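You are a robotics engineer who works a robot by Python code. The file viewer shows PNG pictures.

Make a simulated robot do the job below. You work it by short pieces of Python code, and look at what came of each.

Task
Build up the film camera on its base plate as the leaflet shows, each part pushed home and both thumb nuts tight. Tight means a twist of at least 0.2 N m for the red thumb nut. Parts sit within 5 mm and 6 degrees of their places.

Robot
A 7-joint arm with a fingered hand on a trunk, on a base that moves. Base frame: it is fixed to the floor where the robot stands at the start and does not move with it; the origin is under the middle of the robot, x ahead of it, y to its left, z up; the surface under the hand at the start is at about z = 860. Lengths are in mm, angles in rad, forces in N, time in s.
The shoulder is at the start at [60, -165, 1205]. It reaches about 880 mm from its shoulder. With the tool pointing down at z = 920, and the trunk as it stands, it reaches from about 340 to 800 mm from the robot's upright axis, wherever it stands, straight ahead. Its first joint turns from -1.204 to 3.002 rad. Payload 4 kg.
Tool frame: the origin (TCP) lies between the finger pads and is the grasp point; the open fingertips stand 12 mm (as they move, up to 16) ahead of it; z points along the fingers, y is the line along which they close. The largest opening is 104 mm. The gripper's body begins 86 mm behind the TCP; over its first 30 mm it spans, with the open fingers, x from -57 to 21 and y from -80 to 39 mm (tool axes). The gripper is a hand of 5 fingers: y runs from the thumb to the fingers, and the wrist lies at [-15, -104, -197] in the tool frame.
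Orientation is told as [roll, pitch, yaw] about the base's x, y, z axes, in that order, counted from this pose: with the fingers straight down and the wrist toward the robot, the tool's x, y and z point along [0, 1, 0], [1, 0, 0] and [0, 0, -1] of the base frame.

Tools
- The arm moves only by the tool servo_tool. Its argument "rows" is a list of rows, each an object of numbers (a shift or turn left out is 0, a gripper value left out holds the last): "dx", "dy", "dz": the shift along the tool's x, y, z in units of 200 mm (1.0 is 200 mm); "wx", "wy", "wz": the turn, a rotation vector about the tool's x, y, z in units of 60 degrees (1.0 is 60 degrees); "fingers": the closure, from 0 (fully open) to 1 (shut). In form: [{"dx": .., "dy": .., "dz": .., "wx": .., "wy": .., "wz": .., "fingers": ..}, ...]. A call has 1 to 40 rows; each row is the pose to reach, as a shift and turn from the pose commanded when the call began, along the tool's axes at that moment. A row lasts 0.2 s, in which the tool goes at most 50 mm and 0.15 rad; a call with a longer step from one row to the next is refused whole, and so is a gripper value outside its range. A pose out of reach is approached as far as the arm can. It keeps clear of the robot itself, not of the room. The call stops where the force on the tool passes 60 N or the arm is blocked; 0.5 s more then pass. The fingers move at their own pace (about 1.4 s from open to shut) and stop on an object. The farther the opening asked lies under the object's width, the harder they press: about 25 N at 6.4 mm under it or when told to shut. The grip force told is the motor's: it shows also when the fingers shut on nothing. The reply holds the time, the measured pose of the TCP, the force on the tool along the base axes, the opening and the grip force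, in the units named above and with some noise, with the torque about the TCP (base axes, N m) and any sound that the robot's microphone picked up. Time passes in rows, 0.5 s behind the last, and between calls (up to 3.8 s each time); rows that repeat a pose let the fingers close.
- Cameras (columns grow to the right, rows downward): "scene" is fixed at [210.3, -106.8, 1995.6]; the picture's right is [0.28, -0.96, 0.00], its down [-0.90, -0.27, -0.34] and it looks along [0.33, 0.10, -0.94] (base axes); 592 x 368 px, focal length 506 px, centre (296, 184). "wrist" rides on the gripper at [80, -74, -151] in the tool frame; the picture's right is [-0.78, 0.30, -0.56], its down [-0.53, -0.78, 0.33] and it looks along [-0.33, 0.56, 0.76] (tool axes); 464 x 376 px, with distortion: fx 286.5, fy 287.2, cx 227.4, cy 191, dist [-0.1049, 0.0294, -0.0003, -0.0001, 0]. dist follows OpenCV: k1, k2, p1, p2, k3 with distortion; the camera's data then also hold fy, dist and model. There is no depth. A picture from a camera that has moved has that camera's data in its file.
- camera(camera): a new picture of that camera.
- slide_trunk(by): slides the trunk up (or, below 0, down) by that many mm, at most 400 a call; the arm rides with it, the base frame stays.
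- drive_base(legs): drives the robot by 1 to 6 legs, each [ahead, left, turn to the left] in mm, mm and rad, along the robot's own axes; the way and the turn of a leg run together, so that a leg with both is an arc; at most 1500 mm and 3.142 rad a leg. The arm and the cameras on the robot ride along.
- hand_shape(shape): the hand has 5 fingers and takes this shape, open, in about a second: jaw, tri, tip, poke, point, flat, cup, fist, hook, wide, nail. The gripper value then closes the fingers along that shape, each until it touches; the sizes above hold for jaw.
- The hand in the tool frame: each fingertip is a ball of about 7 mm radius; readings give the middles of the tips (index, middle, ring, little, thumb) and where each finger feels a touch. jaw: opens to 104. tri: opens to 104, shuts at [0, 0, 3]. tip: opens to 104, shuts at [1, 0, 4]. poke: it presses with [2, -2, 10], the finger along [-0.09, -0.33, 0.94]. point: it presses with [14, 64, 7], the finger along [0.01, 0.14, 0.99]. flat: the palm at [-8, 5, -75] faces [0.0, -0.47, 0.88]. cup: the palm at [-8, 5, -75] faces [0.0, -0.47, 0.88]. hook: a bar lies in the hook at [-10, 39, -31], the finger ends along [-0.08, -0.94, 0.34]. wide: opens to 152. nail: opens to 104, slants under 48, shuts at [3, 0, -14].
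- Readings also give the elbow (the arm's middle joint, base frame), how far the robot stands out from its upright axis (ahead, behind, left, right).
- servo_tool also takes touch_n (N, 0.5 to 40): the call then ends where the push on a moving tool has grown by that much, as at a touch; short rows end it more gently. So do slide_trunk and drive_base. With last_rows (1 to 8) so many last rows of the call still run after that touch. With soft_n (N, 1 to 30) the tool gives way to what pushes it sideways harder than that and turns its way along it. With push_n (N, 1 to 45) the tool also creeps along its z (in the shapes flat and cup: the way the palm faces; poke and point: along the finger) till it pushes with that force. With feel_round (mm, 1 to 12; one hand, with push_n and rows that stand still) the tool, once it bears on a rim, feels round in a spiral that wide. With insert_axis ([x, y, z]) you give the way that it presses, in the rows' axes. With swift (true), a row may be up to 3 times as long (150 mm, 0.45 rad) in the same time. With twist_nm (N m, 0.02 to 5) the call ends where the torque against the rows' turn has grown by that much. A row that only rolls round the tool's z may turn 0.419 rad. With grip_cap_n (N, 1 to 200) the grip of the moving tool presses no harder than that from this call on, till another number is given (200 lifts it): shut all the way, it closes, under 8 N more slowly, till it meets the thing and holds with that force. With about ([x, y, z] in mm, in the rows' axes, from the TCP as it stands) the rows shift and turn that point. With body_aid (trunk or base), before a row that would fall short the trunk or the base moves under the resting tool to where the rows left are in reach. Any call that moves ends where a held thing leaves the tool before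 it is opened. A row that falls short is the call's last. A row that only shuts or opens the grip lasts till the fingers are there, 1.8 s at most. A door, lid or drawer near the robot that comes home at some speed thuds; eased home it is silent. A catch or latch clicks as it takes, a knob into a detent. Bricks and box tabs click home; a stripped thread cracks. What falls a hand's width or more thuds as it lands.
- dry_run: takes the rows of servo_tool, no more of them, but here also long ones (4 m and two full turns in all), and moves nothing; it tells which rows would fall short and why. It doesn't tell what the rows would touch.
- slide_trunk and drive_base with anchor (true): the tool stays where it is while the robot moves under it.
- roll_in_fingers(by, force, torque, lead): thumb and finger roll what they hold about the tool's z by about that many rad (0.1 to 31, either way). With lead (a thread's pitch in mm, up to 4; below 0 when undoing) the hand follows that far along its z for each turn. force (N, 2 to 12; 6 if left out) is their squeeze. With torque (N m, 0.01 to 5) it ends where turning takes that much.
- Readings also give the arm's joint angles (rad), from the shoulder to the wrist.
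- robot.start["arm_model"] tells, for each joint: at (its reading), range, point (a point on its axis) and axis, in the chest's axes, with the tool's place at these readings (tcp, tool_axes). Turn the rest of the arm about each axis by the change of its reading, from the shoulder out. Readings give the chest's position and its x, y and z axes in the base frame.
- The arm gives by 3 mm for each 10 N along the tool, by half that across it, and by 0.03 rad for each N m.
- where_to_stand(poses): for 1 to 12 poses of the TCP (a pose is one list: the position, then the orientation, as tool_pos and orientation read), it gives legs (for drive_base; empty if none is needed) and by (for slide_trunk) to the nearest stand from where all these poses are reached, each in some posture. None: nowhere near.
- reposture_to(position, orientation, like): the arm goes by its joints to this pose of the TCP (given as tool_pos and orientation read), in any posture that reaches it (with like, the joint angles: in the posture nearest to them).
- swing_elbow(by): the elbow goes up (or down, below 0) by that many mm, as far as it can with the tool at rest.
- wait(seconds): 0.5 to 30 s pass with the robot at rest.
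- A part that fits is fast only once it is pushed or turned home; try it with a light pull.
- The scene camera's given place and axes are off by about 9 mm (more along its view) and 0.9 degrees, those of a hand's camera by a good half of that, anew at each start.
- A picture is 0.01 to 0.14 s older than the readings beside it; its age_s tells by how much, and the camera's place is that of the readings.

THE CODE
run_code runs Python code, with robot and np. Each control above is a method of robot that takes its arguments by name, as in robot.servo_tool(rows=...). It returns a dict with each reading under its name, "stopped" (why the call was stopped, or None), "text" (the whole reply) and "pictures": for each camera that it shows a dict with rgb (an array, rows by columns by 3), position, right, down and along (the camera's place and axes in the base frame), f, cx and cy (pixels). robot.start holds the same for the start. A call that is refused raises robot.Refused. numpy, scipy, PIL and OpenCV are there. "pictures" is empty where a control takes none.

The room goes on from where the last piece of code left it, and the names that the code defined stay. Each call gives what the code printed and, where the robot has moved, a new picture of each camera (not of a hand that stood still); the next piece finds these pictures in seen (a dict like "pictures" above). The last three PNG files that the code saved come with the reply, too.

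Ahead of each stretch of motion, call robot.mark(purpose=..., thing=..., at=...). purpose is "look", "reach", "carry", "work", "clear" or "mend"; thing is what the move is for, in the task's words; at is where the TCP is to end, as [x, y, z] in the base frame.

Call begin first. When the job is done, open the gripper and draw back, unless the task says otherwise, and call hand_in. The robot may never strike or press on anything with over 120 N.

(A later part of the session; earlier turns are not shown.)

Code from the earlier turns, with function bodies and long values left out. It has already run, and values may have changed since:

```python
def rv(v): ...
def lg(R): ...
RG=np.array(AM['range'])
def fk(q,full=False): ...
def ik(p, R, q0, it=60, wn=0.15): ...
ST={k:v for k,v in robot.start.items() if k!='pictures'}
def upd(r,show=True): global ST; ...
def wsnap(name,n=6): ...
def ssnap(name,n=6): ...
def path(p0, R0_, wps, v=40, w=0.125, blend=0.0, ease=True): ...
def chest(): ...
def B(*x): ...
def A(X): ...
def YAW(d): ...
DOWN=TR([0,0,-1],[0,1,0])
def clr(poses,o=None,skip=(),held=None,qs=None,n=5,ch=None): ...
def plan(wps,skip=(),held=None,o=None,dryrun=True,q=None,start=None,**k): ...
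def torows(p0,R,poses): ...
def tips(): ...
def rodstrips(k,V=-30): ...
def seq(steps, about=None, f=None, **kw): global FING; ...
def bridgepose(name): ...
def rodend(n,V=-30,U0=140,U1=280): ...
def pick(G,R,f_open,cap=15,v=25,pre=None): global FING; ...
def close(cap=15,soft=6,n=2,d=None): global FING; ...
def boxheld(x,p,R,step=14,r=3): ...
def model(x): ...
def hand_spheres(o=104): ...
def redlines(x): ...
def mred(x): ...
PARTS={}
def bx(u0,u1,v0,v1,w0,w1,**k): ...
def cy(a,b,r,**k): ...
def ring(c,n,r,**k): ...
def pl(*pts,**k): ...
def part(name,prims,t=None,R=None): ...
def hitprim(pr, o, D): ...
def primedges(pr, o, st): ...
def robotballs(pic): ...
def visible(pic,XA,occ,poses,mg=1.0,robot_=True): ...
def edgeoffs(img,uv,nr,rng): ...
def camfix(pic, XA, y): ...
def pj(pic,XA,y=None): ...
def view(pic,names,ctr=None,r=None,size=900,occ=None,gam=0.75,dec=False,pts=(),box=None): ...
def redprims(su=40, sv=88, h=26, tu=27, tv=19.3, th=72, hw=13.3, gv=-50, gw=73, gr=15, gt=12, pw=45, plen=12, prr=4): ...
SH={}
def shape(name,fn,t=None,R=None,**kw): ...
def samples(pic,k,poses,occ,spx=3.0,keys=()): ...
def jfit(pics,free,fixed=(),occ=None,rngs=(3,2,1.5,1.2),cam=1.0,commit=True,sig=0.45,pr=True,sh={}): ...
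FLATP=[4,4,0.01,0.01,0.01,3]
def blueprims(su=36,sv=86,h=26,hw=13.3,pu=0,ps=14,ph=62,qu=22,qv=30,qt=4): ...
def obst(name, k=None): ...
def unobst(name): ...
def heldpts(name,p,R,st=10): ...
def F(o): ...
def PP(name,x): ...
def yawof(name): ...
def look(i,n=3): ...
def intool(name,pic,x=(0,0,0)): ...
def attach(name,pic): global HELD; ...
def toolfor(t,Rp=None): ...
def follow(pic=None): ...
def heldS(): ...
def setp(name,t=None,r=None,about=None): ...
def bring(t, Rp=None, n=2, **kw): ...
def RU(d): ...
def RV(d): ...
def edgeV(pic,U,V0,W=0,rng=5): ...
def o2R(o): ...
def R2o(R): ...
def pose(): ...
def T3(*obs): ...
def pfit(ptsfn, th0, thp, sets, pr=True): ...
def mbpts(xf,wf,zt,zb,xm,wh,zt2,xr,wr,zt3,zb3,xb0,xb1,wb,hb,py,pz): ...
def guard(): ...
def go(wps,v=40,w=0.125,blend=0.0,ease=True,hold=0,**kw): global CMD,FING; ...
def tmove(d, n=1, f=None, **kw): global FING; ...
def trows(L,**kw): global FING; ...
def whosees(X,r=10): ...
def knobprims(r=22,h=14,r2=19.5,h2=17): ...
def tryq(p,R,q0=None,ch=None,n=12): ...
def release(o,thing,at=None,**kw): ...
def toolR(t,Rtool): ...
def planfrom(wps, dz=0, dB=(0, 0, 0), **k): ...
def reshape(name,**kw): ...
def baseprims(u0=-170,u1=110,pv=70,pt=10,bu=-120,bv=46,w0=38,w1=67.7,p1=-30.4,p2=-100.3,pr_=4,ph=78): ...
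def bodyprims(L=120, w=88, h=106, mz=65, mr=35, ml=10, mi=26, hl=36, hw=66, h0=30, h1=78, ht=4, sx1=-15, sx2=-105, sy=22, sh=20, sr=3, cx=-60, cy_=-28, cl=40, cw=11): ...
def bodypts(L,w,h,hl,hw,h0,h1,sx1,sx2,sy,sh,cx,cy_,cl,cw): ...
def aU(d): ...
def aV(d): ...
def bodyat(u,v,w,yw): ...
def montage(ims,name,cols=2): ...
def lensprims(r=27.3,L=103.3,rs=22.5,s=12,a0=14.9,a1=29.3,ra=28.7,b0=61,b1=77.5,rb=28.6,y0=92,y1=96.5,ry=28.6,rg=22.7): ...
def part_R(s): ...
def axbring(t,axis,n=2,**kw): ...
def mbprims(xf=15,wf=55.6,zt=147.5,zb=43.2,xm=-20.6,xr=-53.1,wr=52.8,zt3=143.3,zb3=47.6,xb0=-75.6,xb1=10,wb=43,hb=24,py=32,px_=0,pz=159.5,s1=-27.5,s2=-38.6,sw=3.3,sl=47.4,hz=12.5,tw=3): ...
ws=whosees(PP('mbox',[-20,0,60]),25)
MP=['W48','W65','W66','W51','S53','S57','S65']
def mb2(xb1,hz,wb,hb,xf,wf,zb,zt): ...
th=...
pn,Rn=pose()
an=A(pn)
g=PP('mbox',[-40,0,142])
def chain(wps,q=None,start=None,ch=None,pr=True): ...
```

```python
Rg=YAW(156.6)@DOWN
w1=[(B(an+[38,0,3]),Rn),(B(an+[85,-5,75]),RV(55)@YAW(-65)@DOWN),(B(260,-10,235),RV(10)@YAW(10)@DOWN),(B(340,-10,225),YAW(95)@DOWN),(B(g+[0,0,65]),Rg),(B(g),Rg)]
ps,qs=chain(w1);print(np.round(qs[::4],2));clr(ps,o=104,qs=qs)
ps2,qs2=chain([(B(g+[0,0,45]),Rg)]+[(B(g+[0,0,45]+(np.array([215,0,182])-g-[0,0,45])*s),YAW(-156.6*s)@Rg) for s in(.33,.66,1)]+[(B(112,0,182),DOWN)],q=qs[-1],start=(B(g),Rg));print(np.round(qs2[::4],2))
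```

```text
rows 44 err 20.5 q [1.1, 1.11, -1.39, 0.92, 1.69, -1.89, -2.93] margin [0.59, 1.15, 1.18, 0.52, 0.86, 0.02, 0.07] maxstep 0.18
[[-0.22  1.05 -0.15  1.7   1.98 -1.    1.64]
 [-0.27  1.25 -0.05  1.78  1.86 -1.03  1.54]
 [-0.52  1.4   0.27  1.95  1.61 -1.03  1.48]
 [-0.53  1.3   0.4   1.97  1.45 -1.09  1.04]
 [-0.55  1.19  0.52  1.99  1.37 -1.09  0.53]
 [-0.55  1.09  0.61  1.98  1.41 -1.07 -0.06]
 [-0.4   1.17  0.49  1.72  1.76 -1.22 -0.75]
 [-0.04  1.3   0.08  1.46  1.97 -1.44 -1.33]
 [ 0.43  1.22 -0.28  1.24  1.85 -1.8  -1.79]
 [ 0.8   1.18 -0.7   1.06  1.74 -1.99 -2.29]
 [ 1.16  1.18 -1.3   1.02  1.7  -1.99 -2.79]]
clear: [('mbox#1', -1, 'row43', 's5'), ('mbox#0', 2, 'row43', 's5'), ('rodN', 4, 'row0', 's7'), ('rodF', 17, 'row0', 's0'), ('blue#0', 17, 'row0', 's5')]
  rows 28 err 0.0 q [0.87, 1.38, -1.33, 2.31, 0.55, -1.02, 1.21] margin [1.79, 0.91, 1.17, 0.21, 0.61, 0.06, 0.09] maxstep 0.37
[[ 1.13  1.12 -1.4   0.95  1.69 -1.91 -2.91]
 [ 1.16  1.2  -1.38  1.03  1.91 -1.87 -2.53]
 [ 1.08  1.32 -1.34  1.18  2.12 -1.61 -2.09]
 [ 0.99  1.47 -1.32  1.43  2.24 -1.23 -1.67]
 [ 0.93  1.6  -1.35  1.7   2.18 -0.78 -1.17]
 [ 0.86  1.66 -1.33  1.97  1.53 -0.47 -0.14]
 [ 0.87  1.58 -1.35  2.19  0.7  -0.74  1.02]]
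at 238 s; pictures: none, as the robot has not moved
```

```python
def elbowscan(p,R,q0,ch=None,n=14):
    c,Rc=ch or chest();out=[]
    for sg in(1,-1):
        q=np.array(q0,float)
        for k in range(n):
            J=[];f0=fk(q)
            for j in range(7):
                d=q.copy();d[j]+=1e-4;f1=fk(d);J.append(np.r_[(f1[0]-f0[0])/300,lg(f1[1]@f0[1].T)]/1e-4)
            nv=np.linalg.svd(np.array(J).T)[2][-1]
            if k==0: nv*=sg*np.sign(nv[2])
            elif nv@prev<0: nv=-nv
            prev=nv;q=q+0.2*nv
            for it in range(4):
                f1=fk(q);e=np.r_[(Rc.T@(p-c)-f1[0])/300,lg(Rc.T@R@f1[1].T)];q=q+np.linalg.pinv(np.array(J).T)@e
            out.append((sg*(k+1),q.copy(),np.minimum(q-RG[:,0],RG[:,1]-q).min(),A(c+Rc@fk(q,True)[2][3])))
    for k,q,m,el in sorted(out,key=lambda t:t[0])[::2]: print(k,np.round(q,2).tolist(),'%.2f'%m,np.round(el))
elbowscan(B(g),Rg,qs[-1])
pp=[ps[int(round(i))] for i in np.linspace(0,len(ps)-1,40)]
print(robot.dry_run(rows=torows(pn,Rn,pp))['text'])
print(robot.where_to_stand(poses=[list(B(g))+list(R2o(Rg)),list(B(g+[0,0,45]))+list(R2o(Rg)),list(B(112,0,182))+list(R2o(DOWN))])['text'])
```

```text
-14 [1.75, 0.62, -3.41, 0.92, 3.13, -1.43, -3.42] -0.84 [241. -90. 544.]
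-12 [1.78, 0.74, -3.17, 0.92, 2.86, -1.45, -3.29] -0.61 [ 269. -113.  545.]
-10 [1.76, 0.85, -2.91, 0.92, 2.61, -1.5, -3.18] -0.35 [ 293. -136.  537.]
-8 [1.7, 0.96, -2.63, 0.92, 2.38, -1.57, -3.09] -0.09 [ 312. -157.  521.]
-6 [1.59, 1.03, -2.33, 0.92, 2.17, -1.65, -3.02] -0.02 [ 325. -175.  502.]
-4 [1.44, 1.08, -2.02, 0.92, 2.0, -1.73, -2.97] 0.03 [ 332. -190.  481.]
-2 [1.27, 1.11, -1.71, 0.92, 1.84, -1.81, -2.94] 0.06 [ 335. -200.  461.]
1 [1.02, 1.1, -1.23, 0.92, 1.6, -1.93, -2.93] 0.08 [ 334. -212.  428.]
3 [0.86, 1.06, -0.92, 0.92, 1.43, -2.02, -2.93] -0.01 [ 328. -216.  404.]
5 [0.74, 0.99, -0.62, 0.92, 1.23, -2.11, -2.96] -0.10 [ 318. -217.  379.]
7 [0.66, 0.9, -0.35, 0.92, 0.99, -2.21, -3.01] -0.20 [ 302. -214.  353.]
9 [0.63, 0.8, -0.1, 0.92, 0.72, -2.29, -3.11] -0.28 [ 282. -206.  331.]
11 [0.63, 0.7, 0.11, 0.92, 0.42, -2.35, -3.23] -0.34 [ 260. -194.  315.]
13 [0.65, 0.6, 0.3, 0.92, 0.12, -2.37, -3.37] -0.37 [ 237. -180.  304.]
every row is in reach
fingertips at the last pose, as now bent (base frame): [[550.0, -421.0, 1000.0], [554.0, -403.0, 1000.0], [588.0, -394.0, 1070.0], [593.0, -383.0, 1075.0], [614.0, -425.0, 1001.0]]
legs: [[0.0, -150.0, 0.0]]
by: 0.0
at 238 s; pictures: scene, wrist
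```

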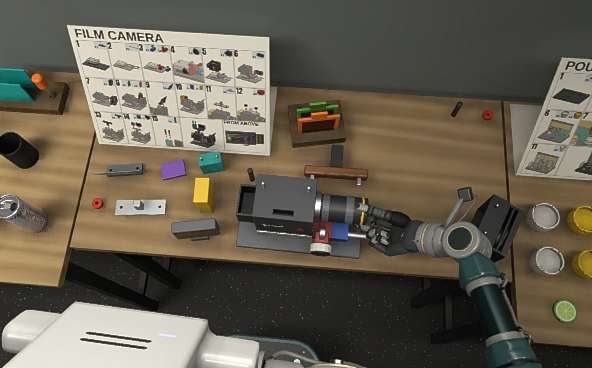

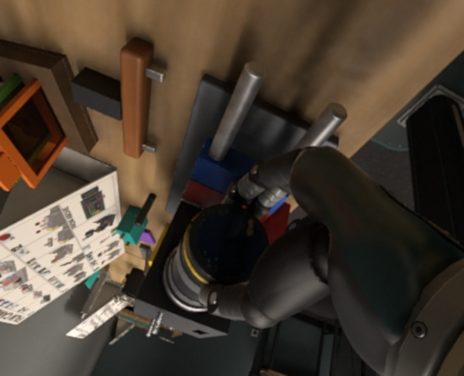

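```python
w1=[(B(an+[36,0,3]),Rn,F(70),22),(B(an+[85,-5,75]),RV(55)@YAW(-65)@DOWN,F(80)),(B(260,-10,235),RV(10)@YAW(10)@DOWN,F(104)),(B(340,-10,215),YAW(95)@DOWN),(B(g+[0,0,42]),Rg)]
release(70,'lens',w1[0][0])
ps,qs=plan(w1,w=0.142)
robot.mark(purpose='reach',thing='matte box',at=B(g).round().tolist())
r=go(w1,w=0.142)
if not r['stopped']:
    upd(robot.hand_shape(shape='wide'));FING=0.0;print(ST['fingertips'],ST['opening'])
pics=look(70)
jfit(pics,{'mbox':FLATP});c,Rt=intool('mbox','W70',[-40,0,146]);print(c,np.round(Rt,3))
montage([view('W70',['mbox'],size=930,gam=.6),view('S70',['lens','body','red','blue','base','mbox'],[200,0,100],260,size=930)],'a.png')
```

```text
t 240.6 pos [531.7, -131.2, 996.6] ori [-147.59   89.04  116.14] F [-0.2, -0.1, 0.0] T [0.01, 0.0, 0.01] open 70.7 grip 0.0 | stop: None 
  tips [[8.8, 41.5, 4.2], [-8.2, 41.6, 4.4], [-25.0, -6.7, -56.6], [-36.2, -8.5, -61.5], [0.2, -43.0, 2.5]]
rows 38 err 17.1 q [1.1, 1.15, -1.26, 0.99, 1.63, -1.99, -2.89] margin [0.59, 1.15, 1.31, 0.52, 0.86, 0.02, 0.11] elbowA [ 340.07 -218.96  447.28]
clear: [('lens#4', 4, 'row0', 's17'), ('lens#1', 5, 'row0', 's17'), ('lens#3', 12, 'row0', 's5'), ('blue#2', 15, 'row0', 's5'), ('rodN', 15, 'row0', 's7')]
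every row is in reach

t 248.8 pos [580.3, -416.3, 1048.0] ori [ -0.06   0.23 167.82] F [-0.2, -0.3, -0.7] T [0.03, 0.02, -0.01] open 104.0 grip 0.0 | stop: None 
  atA [381.55 -12.93 185.69] errA [-4.29  2.79  1.69] [ 0.23 -0.1  -0.02] FA [ 0.26 -0.25 -0.7 ] q [1.03, 1.155, -1.145, 1.04, 1.6, -2.016, -2.848]
t 249.7 pos [580.3, -416.2, 1048.0] ori [  0.     0.29 167.65] F [-0.3, -0.3, -0.9] T [-0.02, -0.01, 0.0] open 149.9 grip 0.0 | stop: None 
[[5.6, 81.6, -12.6], [-11.0, 82.0, -12.6], [-26.9, 73.8, -11.7], [-46.0, 69.7, -28.8], [2.4, -84.3, -14.6]] 149.9
mbox t [349.22, 1.47, 0.0] rot [-0.0, -0.0, 156.81] sd [0.53, 0.55, 0.01, 0.01, 0.01, 0.14]
   [('W70', 'mbox', 460, 0.2), ('S70', 'mbox', 112, 0.26)]
   cam {'W70': [0.81, 0.38, 2.29, -0.13, -0.13, -0.02], 'S70': [-2.15, -0.93, -1.56, -0.0, 0.0, 0.0]}
[ 6.27 -1.08 37.92] [[-1.    0.01 -0.  ]
 [ 0.01  1.   -0.01]
 [ 0.   -0.01 -1.  ]]
at 250 s; pictures: scene, wrist, a.png
```

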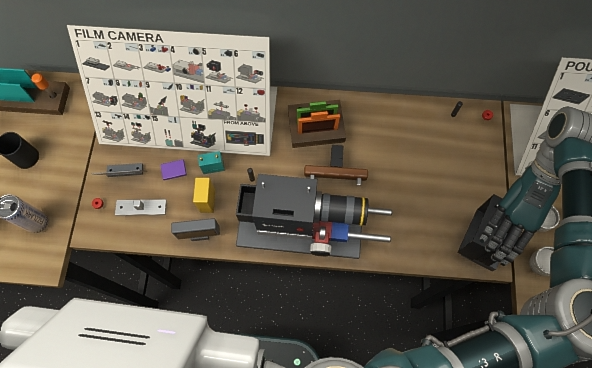

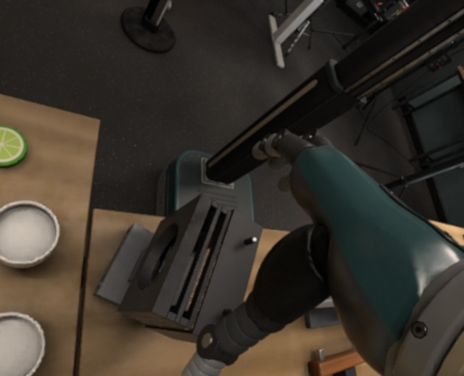

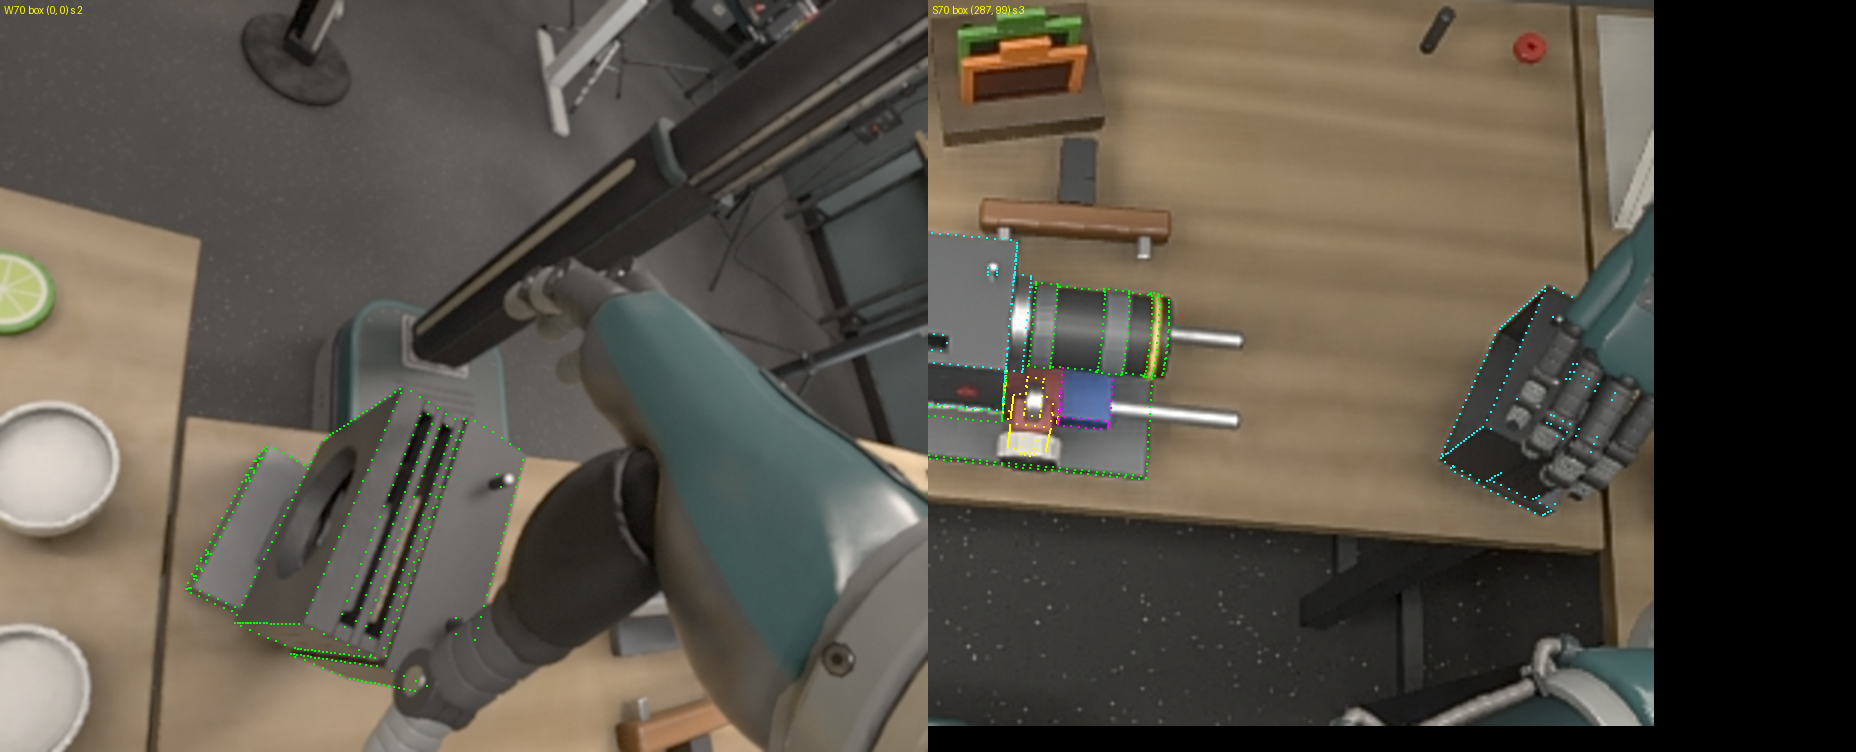

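```python
def mbprims(xf=13.5,wf=55.2,zt=148.5,zb=45,xm=-21.6,xr=-54.2,wr=52.3,zt3=145.5,zb3=47.4,xb0=-75.8,xb1=-3.5,wb=43.3,hb=25.5,py=32,px_=0,pz=159.5,s1=-28,s2=-38.8,sw=3.2,sl=47.2,hz=13,ar=31,az=97):
    P=[bx(xm,xf,-wf,wf,zb,zt),bx(xr,xm,-wr,wr,zb3,zt3),bx(xb0,xb1,-wb,wb,0,hb),bx(xr,xm,-15,15,hb,zb3,noedge=1)]
    P+=[cy([px_,s*py,zt],[px_,s*py,pz],2.8,ends='',wt=.4) for s in(-1,1)]
    P+=[pl([x-sw,-sl,zt3],[x+sw,-sl,zt3],[x+sw,sl,zt3],[x-sw,sl,zt3],[x-sw,-sl,zt3]) for x in(s1,s2)]
    P+=[ring([x,y,hz],[1,0,0],7.7) for x in(xb0,xb1) for y in(-30,30)]+[ring([xr,0,az],[1,0,0],ar)]
    return P
shape('mbox',mbprims)
jfit(['W70','W48','W65','W66','S57'],{'mbox':FLATP},sh={'mbox':dict(xf=1,wf=1,zt=1,zb=1,xm=1,xr=1,wr=1,zt3=1,zb3=2,xb0=1,xb1=1,wb=1,hb=1,s1=1,s2=1,sw=.5,sl=1,ar=3,az=2,px_=1,py=.5)},rngs=(3,2,1.5,1.2))
c,Rt=intool('mbox','W70',[-40,0,SH['mbox'][1]['zt3']]);print(c)
montage([view('W70',['mbox'],box=(85,180,275,360),size=960,gam=.6),view('W70',[],box=(85,180,275,360),size=960,gam=.6,dec=True)],'a.png')
```

```text
mbox t [348.85, 0.7, 0.0] rot [0.0, -0.0, 156.72] sd [0.56, 0.44, 0.01, 0.01, 0.01, 0.08]
  shape mbox {'xf': (14.4, 0.4), 'wf': (55.5, 0.1), 'zt': (148.6, 0.3), 'zb': (43.5, 0.3), 'xm': (-20.9, 0.4), 'xr': (-54.7, 0.4), 'wr': (52.7, 0.1), 'zt3': (145.3, 0.3), 'zb3': (46.2, 0.6), 'xb0': (-76.9, 0.4), 'xb1': (-3.0, 0.4), 'wb': (43.4, 0.1), 'hb': (26.3, 0.2), 's1': (-28.5, 0.4), 's2': (-39.4, 0.4), 'sw': (3.4, 0.0), 'sl': (47.2, 0.2), 'ar': (33.4, 0.2), 'az': (97.7, 0.4), 'px_': (0.6, 0.6), 'py': (31.9, 0.3)}
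   [('W70', 'mbox', 514, 0.14), ('W48', 'mbox', 127, 0.11), ('W65', 'mbox', 139, 0.14), ('W66', 'mbox', 142, 0.13), ('S57', 'mbox', 208, 0.16)]
   cam {'W70': [-0.16, 0.34, 0.19, 0.11, -0.1, 0.2], 'W48': [-1.0, -1.02, -0.51, 0.02, 0.37, -0.16], 'W65': [-0.24, 0.1, -0.38, 0.22, 0.1, -0.16], 'W66': [0.26, 0.39, -0.12, 0.12, 0.02, 0.04], 'S57': [-1.07, -0.66, -0.5, 0.0, -0.0, -0.0]}
[ 5.23 -0.18 40.79]
at 250 s; pictures: a.png
```

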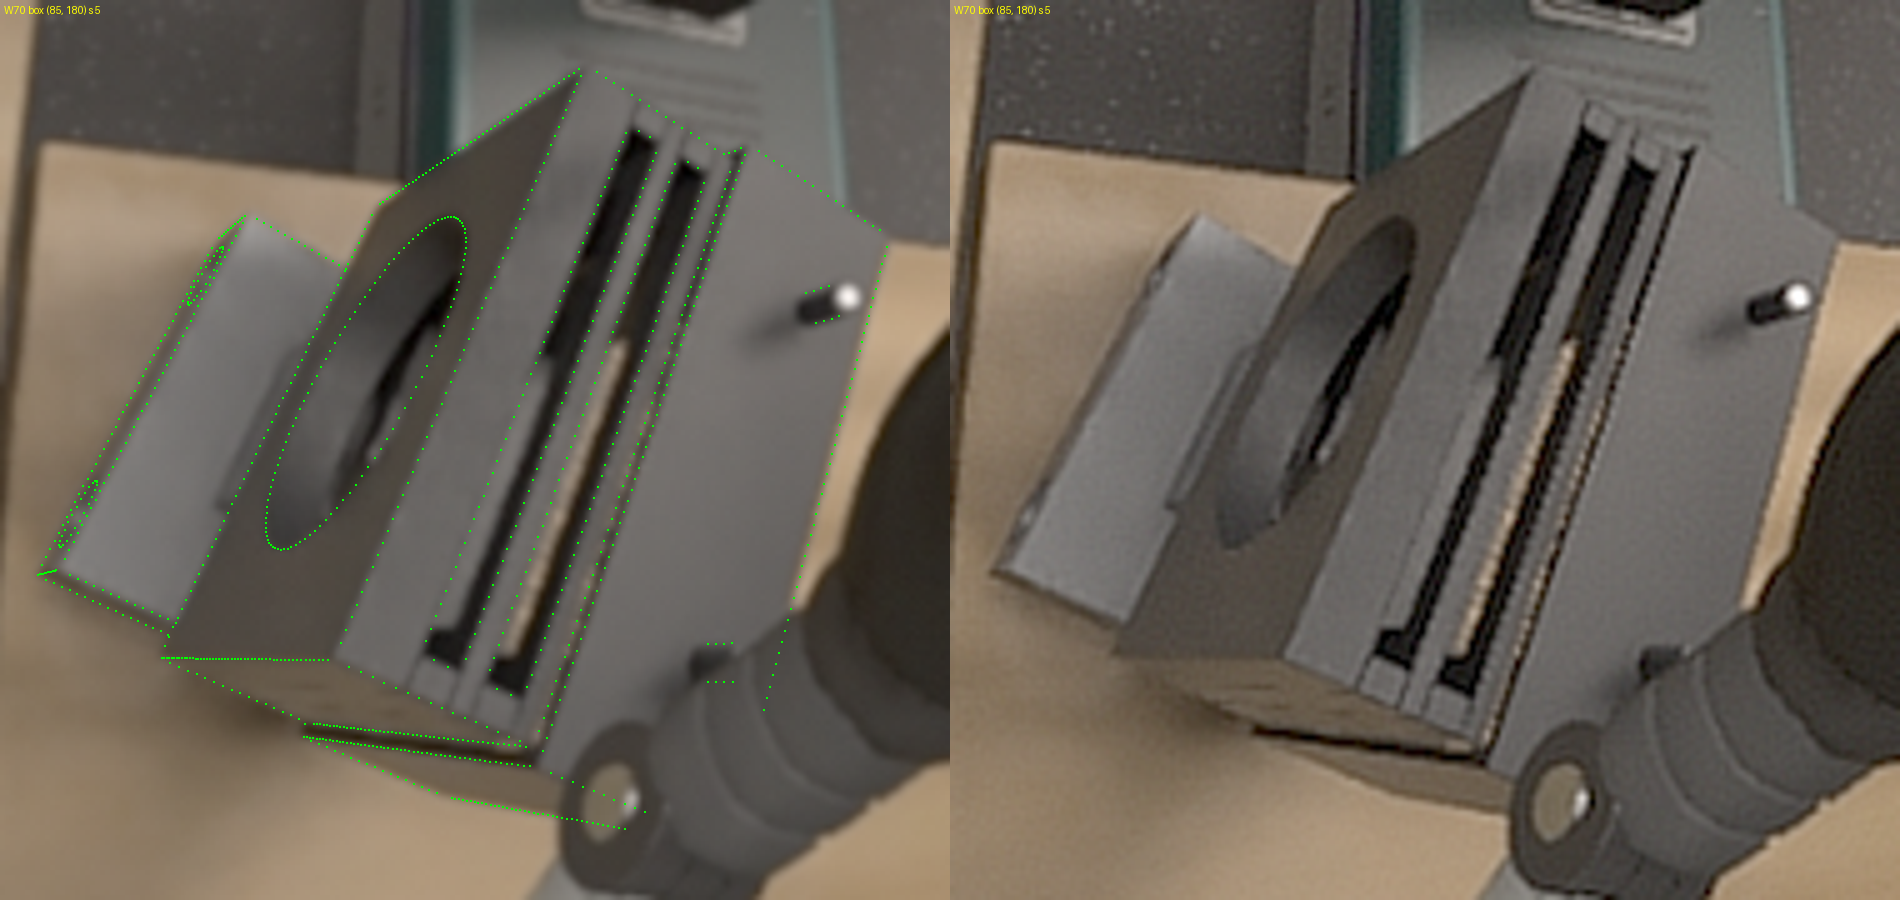

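```python
r=trows([(4,0.6,8,0.05),(5.2,0.8,18,0.1),(5.2,0.8,28,0.13),(5.2,0.8,37,0.13),(5.2,0.8,44,0.13)],touch_n=4);tips();print(A(pose()[0]),ST['joint angles'])
wsnap('W71',2);jfit(['W71'],{'mbox':FLATP});print(intool('mbox','W71',[-40,0,145.3])[0])
```

```text
t 251.9 pos [576.7, -422.8, 1004.3] ori [  0.     0.23 167.65] F [0.7, 0.0, -0.2] T [0.01, 0.02, 0.0] open 131.2 grip 0.0 | stop: None 
  tips [[6.2, 71.7, -5.9], [-10.9, 73.0, -4.1], [-26.8, 73.0, -8.4], [-43.0, 68.5, -27.9], [0.2, -74.0, -6.9]] 
  touch None meanF None
[386.47 -16.81 141.28] [0.963, 1.11, -1.154, 0.958, 1.578, -1.934, -2.908]
mbox t [349.38, 1.34, 0.0] rot [0.0, -0.0, 156.72] sd [0.81, 0.94, 0.01, 0.01, 0.01, 0.2]
   [('W71', 'mbox', 502, 0.16)]
   cam {'W71': [0.02, 0.03, -0.92, 0.12, 0.09, -0.0]}
[-0.17 -1.92 -3.4 ]
at 252 s; pictures: scene, wrist
```

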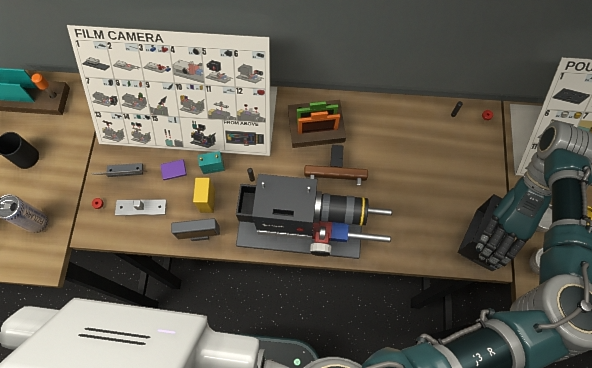

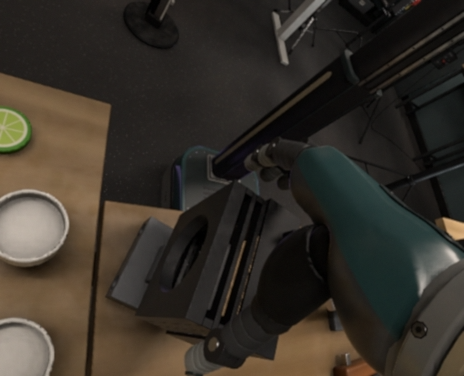

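```python
import inspect
from PIL import Image
print(type(view))
look(72)
v1=view('W72',['mbox'],size=900)
print(type(v1), getattr(v1,'shape',None))
```

```text
<class 'function'>
<class 'PIL.Image.Image'> None
at 252 s; pictures: none, as the robot has not moved
```

```python
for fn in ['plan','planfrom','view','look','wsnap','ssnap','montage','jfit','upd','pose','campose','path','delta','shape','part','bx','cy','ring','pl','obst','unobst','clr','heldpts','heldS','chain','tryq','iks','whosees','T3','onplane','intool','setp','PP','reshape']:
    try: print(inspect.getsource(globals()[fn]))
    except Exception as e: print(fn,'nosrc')
montage([view('W72',['mbox'],size=900),view('S72',['mbox'],ctr=PARTS['mbox']['t']+[0,0,100],r=200,size=900)])
```

```text
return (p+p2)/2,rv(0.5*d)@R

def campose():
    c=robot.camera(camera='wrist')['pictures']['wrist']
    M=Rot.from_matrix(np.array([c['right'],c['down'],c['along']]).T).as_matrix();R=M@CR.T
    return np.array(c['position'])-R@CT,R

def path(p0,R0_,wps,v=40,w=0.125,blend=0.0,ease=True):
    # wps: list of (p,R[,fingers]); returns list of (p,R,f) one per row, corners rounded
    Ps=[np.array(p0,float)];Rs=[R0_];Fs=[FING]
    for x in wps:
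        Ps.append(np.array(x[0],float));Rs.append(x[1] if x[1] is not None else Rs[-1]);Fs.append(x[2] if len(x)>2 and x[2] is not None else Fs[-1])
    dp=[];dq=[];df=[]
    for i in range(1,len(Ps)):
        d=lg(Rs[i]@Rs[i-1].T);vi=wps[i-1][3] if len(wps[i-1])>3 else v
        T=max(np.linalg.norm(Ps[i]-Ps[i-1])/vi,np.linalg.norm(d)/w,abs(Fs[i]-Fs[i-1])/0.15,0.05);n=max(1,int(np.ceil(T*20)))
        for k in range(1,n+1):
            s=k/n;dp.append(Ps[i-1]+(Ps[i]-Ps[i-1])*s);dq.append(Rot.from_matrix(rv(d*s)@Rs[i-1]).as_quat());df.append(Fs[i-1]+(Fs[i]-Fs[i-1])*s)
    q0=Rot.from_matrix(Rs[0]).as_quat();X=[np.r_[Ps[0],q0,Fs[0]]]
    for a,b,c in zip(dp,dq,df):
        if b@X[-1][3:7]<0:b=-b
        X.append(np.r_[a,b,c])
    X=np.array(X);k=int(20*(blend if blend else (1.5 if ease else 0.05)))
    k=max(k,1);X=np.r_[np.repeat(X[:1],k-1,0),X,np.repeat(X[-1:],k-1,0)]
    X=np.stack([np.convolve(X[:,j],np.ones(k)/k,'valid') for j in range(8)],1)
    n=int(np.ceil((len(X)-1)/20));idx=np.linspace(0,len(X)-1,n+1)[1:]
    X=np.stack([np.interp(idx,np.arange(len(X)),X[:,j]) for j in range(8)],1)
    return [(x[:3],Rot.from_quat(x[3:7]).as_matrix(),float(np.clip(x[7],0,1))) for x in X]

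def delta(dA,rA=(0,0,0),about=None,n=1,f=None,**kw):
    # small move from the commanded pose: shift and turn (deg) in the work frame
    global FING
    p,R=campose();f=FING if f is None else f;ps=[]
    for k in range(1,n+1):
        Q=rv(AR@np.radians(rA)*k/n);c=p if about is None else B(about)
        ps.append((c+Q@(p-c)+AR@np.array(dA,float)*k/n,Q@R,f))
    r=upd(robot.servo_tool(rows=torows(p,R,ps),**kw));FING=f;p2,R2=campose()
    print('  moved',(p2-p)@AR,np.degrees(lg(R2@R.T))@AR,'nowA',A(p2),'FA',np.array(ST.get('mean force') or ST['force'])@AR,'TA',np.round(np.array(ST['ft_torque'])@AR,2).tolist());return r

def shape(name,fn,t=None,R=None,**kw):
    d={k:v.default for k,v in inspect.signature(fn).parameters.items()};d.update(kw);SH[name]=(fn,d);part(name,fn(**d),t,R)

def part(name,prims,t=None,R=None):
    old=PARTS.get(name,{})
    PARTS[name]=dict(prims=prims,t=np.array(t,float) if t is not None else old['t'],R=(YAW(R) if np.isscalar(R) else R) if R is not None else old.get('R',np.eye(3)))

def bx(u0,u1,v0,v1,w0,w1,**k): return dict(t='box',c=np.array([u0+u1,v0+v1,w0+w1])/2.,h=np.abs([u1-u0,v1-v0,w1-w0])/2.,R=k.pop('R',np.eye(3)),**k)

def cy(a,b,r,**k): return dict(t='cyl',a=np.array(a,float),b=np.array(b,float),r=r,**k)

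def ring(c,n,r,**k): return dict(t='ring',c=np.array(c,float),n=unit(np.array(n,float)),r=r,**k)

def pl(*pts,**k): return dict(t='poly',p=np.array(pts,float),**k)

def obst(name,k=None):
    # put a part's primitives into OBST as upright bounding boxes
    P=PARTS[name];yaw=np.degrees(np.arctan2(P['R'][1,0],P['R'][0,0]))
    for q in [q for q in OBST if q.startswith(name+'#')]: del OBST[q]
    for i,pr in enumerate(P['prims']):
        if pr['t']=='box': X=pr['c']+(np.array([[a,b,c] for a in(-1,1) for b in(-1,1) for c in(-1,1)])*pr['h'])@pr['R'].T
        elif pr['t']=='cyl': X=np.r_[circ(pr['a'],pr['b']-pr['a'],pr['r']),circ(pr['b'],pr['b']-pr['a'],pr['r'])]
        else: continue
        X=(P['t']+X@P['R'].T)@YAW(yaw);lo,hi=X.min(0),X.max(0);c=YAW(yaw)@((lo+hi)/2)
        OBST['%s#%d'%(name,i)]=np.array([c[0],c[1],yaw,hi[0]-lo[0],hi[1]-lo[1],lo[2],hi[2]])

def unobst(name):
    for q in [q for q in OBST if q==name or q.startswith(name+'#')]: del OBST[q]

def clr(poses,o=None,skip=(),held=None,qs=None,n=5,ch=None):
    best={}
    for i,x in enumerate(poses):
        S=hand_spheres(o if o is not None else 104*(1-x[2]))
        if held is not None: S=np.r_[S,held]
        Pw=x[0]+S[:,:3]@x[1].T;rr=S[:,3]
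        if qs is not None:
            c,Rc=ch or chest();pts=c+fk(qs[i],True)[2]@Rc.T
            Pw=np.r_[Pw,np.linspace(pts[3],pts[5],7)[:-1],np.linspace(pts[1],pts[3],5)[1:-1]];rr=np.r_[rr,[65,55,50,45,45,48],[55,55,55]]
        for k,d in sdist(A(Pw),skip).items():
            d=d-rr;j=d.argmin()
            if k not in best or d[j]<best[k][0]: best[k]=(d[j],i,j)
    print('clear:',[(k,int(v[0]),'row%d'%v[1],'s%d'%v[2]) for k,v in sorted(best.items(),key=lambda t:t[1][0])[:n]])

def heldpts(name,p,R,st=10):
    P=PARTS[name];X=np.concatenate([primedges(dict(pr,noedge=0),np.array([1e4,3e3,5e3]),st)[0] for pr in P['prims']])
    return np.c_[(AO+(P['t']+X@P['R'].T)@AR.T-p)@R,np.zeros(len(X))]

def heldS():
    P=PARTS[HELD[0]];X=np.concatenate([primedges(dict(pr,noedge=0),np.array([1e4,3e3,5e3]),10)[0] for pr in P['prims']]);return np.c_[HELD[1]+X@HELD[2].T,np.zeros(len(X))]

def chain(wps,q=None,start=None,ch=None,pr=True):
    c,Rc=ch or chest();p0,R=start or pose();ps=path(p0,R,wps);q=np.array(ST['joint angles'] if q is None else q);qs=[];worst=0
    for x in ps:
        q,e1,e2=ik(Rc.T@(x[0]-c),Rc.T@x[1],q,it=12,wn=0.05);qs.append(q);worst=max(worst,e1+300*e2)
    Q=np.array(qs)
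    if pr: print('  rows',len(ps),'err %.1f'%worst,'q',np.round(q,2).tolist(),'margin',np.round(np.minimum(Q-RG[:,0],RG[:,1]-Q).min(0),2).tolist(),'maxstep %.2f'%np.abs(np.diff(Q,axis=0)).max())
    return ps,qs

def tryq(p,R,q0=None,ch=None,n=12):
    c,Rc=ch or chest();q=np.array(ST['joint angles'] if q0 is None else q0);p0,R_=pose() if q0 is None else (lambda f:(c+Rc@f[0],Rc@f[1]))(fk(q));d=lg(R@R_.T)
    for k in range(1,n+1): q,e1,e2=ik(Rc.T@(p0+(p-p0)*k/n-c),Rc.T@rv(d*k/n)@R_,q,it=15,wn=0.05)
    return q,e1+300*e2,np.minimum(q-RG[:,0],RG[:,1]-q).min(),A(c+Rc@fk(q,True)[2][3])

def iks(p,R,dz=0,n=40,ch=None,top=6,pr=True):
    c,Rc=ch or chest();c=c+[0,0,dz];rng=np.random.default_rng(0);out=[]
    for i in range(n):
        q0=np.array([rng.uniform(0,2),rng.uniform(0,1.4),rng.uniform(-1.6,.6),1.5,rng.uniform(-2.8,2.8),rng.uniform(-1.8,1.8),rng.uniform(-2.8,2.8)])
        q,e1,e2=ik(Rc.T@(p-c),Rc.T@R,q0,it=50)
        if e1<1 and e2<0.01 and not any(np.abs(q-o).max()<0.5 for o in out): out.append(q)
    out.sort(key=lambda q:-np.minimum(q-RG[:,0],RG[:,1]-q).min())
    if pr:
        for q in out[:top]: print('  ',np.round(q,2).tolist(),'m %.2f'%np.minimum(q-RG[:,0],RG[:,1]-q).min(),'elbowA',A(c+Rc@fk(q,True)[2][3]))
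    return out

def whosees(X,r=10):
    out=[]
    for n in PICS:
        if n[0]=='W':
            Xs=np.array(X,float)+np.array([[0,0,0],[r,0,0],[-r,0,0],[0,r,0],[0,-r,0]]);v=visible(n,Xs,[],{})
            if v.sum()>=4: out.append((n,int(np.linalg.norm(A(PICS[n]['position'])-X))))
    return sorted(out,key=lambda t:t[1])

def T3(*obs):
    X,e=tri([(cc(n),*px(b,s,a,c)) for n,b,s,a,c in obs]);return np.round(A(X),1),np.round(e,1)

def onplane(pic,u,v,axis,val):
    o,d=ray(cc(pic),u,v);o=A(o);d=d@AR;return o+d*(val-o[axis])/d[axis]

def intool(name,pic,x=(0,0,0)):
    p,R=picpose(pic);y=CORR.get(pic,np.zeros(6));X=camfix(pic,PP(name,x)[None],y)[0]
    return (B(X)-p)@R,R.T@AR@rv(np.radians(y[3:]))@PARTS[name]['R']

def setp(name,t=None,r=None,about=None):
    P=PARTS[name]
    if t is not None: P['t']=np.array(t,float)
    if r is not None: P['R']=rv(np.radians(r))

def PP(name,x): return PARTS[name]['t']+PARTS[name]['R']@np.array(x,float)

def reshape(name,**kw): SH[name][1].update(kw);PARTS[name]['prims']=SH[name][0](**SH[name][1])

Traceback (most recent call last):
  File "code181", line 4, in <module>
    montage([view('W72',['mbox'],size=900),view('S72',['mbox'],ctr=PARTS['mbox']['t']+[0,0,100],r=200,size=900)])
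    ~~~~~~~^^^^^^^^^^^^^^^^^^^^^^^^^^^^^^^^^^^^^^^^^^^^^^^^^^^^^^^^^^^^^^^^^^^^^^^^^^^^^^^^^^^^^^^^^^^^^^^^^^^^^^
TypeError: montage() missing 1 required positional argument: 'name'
at 252 s; pictures: none, as the robot has not moved
```

```python
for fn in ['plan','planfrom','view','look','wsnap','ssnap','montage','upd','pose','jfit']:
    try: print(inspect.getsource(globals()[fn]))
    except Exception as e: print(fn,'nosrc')
montage([view('W72',['mbox'],size=900),view('S72',['mbox'],ctr=PARTS['mbox']['t']+[0,0,100],r=200,size=900)],'m.png')
```

```text
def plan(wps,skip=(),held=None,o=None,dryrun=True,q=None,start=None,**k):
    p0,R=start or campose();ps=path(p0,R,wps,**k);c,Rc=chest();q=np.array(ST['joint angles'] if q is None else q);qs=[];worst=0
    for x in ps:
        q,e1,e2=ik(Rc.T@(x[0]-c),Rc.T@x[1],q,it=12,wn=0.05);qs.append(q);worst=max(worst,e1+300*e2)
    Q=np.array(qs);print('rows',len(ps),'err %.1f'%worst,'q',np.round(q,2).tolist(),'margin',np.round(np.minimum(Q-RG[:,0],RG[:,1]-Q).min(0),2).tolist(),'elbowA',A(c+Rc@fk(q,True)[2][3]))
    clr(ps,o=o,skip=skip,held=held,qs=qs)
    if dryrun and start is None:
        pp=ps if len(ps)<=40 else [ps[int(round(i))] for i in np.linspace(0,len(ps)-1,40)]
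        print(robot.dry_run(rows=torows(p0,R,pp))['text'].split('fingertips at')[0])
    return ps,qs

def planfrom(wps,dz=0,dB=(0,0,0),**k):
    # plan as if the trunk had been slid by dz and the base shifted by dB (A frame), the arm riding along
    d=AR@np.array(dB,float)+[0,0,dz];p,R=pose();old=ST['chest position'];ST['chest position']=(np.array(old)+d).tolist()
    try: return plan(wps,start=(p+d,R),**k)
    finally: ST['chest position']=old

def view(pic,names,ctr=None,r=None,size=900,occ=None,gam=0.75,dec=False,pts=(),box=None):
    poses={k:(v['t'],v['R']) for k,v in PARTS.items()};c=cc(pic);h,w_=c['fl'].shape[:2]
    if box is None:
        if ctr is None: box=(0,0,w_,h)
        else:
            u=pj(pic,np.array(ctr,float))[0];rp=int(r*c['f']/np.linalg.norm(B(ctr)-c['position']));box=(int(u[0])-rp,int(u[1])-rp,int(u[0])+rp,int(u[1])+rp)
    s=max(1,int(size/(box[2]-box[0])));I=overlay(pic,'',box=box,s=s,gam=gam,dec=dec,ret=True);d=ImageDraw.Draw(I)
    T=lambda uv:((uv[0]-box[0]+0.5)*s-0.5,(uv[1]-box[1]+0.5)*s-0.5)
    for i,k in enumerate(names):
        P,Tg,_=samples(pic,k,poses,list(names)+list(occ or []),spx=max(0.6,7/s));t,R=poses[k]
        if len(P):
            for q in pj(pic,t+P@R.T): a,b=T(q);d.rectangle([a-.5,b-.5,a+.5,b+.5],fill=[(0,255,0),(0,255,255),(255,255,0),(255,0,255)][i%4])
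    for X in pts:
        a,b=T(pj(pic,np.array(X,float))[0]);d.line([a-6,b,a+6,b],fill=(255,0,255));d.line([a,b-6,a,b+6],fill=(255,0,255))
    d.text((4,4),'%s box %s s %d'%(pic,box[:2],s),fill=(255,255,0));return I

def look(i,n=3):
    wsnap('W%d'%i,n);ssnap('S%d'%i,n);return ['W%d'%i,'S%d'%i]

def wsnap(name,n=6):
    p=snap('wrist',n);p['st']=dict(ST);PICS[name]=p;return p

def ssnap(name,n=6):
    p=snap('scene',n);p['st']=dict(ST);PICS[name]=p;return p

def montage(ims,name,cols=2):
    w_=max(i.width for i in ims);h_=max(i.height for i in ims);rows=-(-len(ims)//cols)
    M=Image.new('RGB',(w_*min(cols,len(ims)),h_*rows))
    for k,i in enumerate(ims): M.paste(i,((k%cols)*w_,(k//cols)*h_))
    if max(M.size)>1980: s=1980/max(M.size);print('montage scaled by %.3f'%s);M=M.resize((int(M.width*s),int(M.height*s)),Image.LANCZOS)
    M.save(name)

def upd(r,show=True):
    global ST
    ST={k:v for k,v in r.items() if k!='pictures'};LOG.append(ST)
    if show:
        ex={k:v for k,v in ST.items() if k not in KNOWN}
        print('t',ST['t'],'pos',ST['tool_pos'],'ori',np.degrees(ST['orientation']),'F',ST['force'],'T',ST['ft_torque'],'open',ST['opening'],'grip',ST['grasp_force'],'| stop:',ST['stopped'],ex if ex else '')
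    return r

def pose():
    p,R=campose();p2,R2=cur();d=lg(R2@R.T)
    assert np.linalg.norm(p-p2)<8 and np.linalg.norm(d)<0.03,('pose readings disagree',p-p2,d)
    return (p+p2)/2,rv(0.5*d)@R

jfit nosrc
at 252 s; pictures: m.png
```

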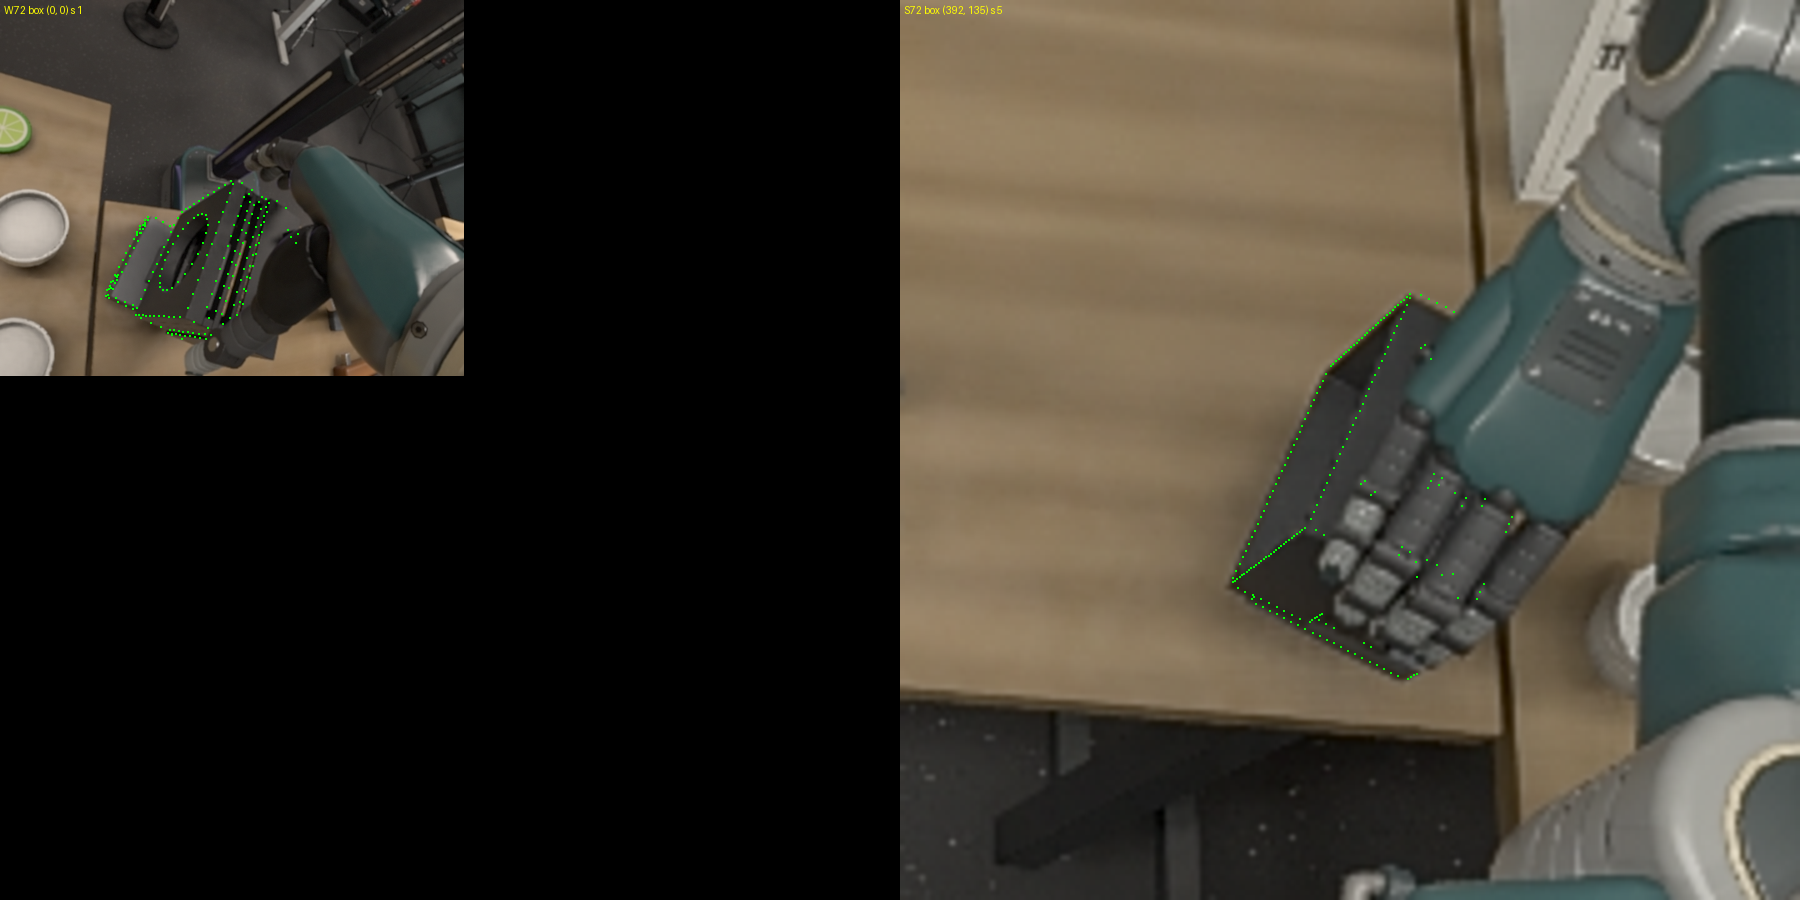

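```python
close(soft=7,d=(0,-1.2,1.5))
print(ST['text'])
wsnap('W73',3);ssnap('S73',3)
montage([view('W73',['mbox'],size=1000),view('S73',['mbox'],ctr=PARTS['mbox']['t']+[0,0,100],r=200,size=900)],'m.png')
```

```text
t 254.0 pos [578.6, -424.0, 1002.2] ori [  0.     0.57 167.82] F [1.7, -0.6, 1.2] T [-0.01, -0.15, 0.04] open 104.6 grip 6.9 | stop: None 
  tips [[6.0, 57.8, 1.9], [-10.8, 57.1, 3.7], [-0.1, -62.5, 0.9]] touch [[6.9, 52.6, -3.6], [-10.5, 51.3, 4.3], [-27.6, 54.0, 0.5], None, [0.0, -54.0, -2.7]] dz [-5.5, 0.6, 0.5, None, -3.6]
t: 254.0
tool_pos: [578.6, -424.0, 1002.2]
orientation: [0.0, 0.01, 2.929]
force: [1.7, -0.6, 1.2]
mean force: [0.36, 0.08, 1.09]
ft_torque: [-0.01, -0.15, 0.04]
opening: 104.6
grasp_force: 6.9
shape: wide
fingertips: [[6.0, 57.8, 1.9], [-10.8, 57.1, 3.7], [-28.4, 60.3, 0.0], [-42.9, 52.4, -16.8], [-0.1, -62.5, 0.9]]
touch: [[6.9, 52.6, -3.6], [-10.5, 51.3, 4.3], [-27.6, 54.0, 0.5], -, [0.0, -54.0, -2.7]]
joint angles: [0.965, 1.107, -1.154, 0.949, 1.573, -1.93, -2.913]
elbow: [371.2, -409.0, 1286.8]
joints allow a turn about the tool's z of: [2.618, 0.0]
trunk travel left (down, up): [-870.0, 40.0]
robot x, y, heading: [75.7, 2.1, 0.202]
stands out: [563.0, 240.0, 240.0, 593.0]
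chest position: [82.6, -3.3, 1378.1]
chest axes: [[0.9797, 0.2005, -0.002], [-0.2005, 0.9797, 0.0041], [0.0028, -0.0036, 1.0]]
stops so far: 1, the hardest at 64 N
at 254 s; pictures: scene, wrist, m.png
```

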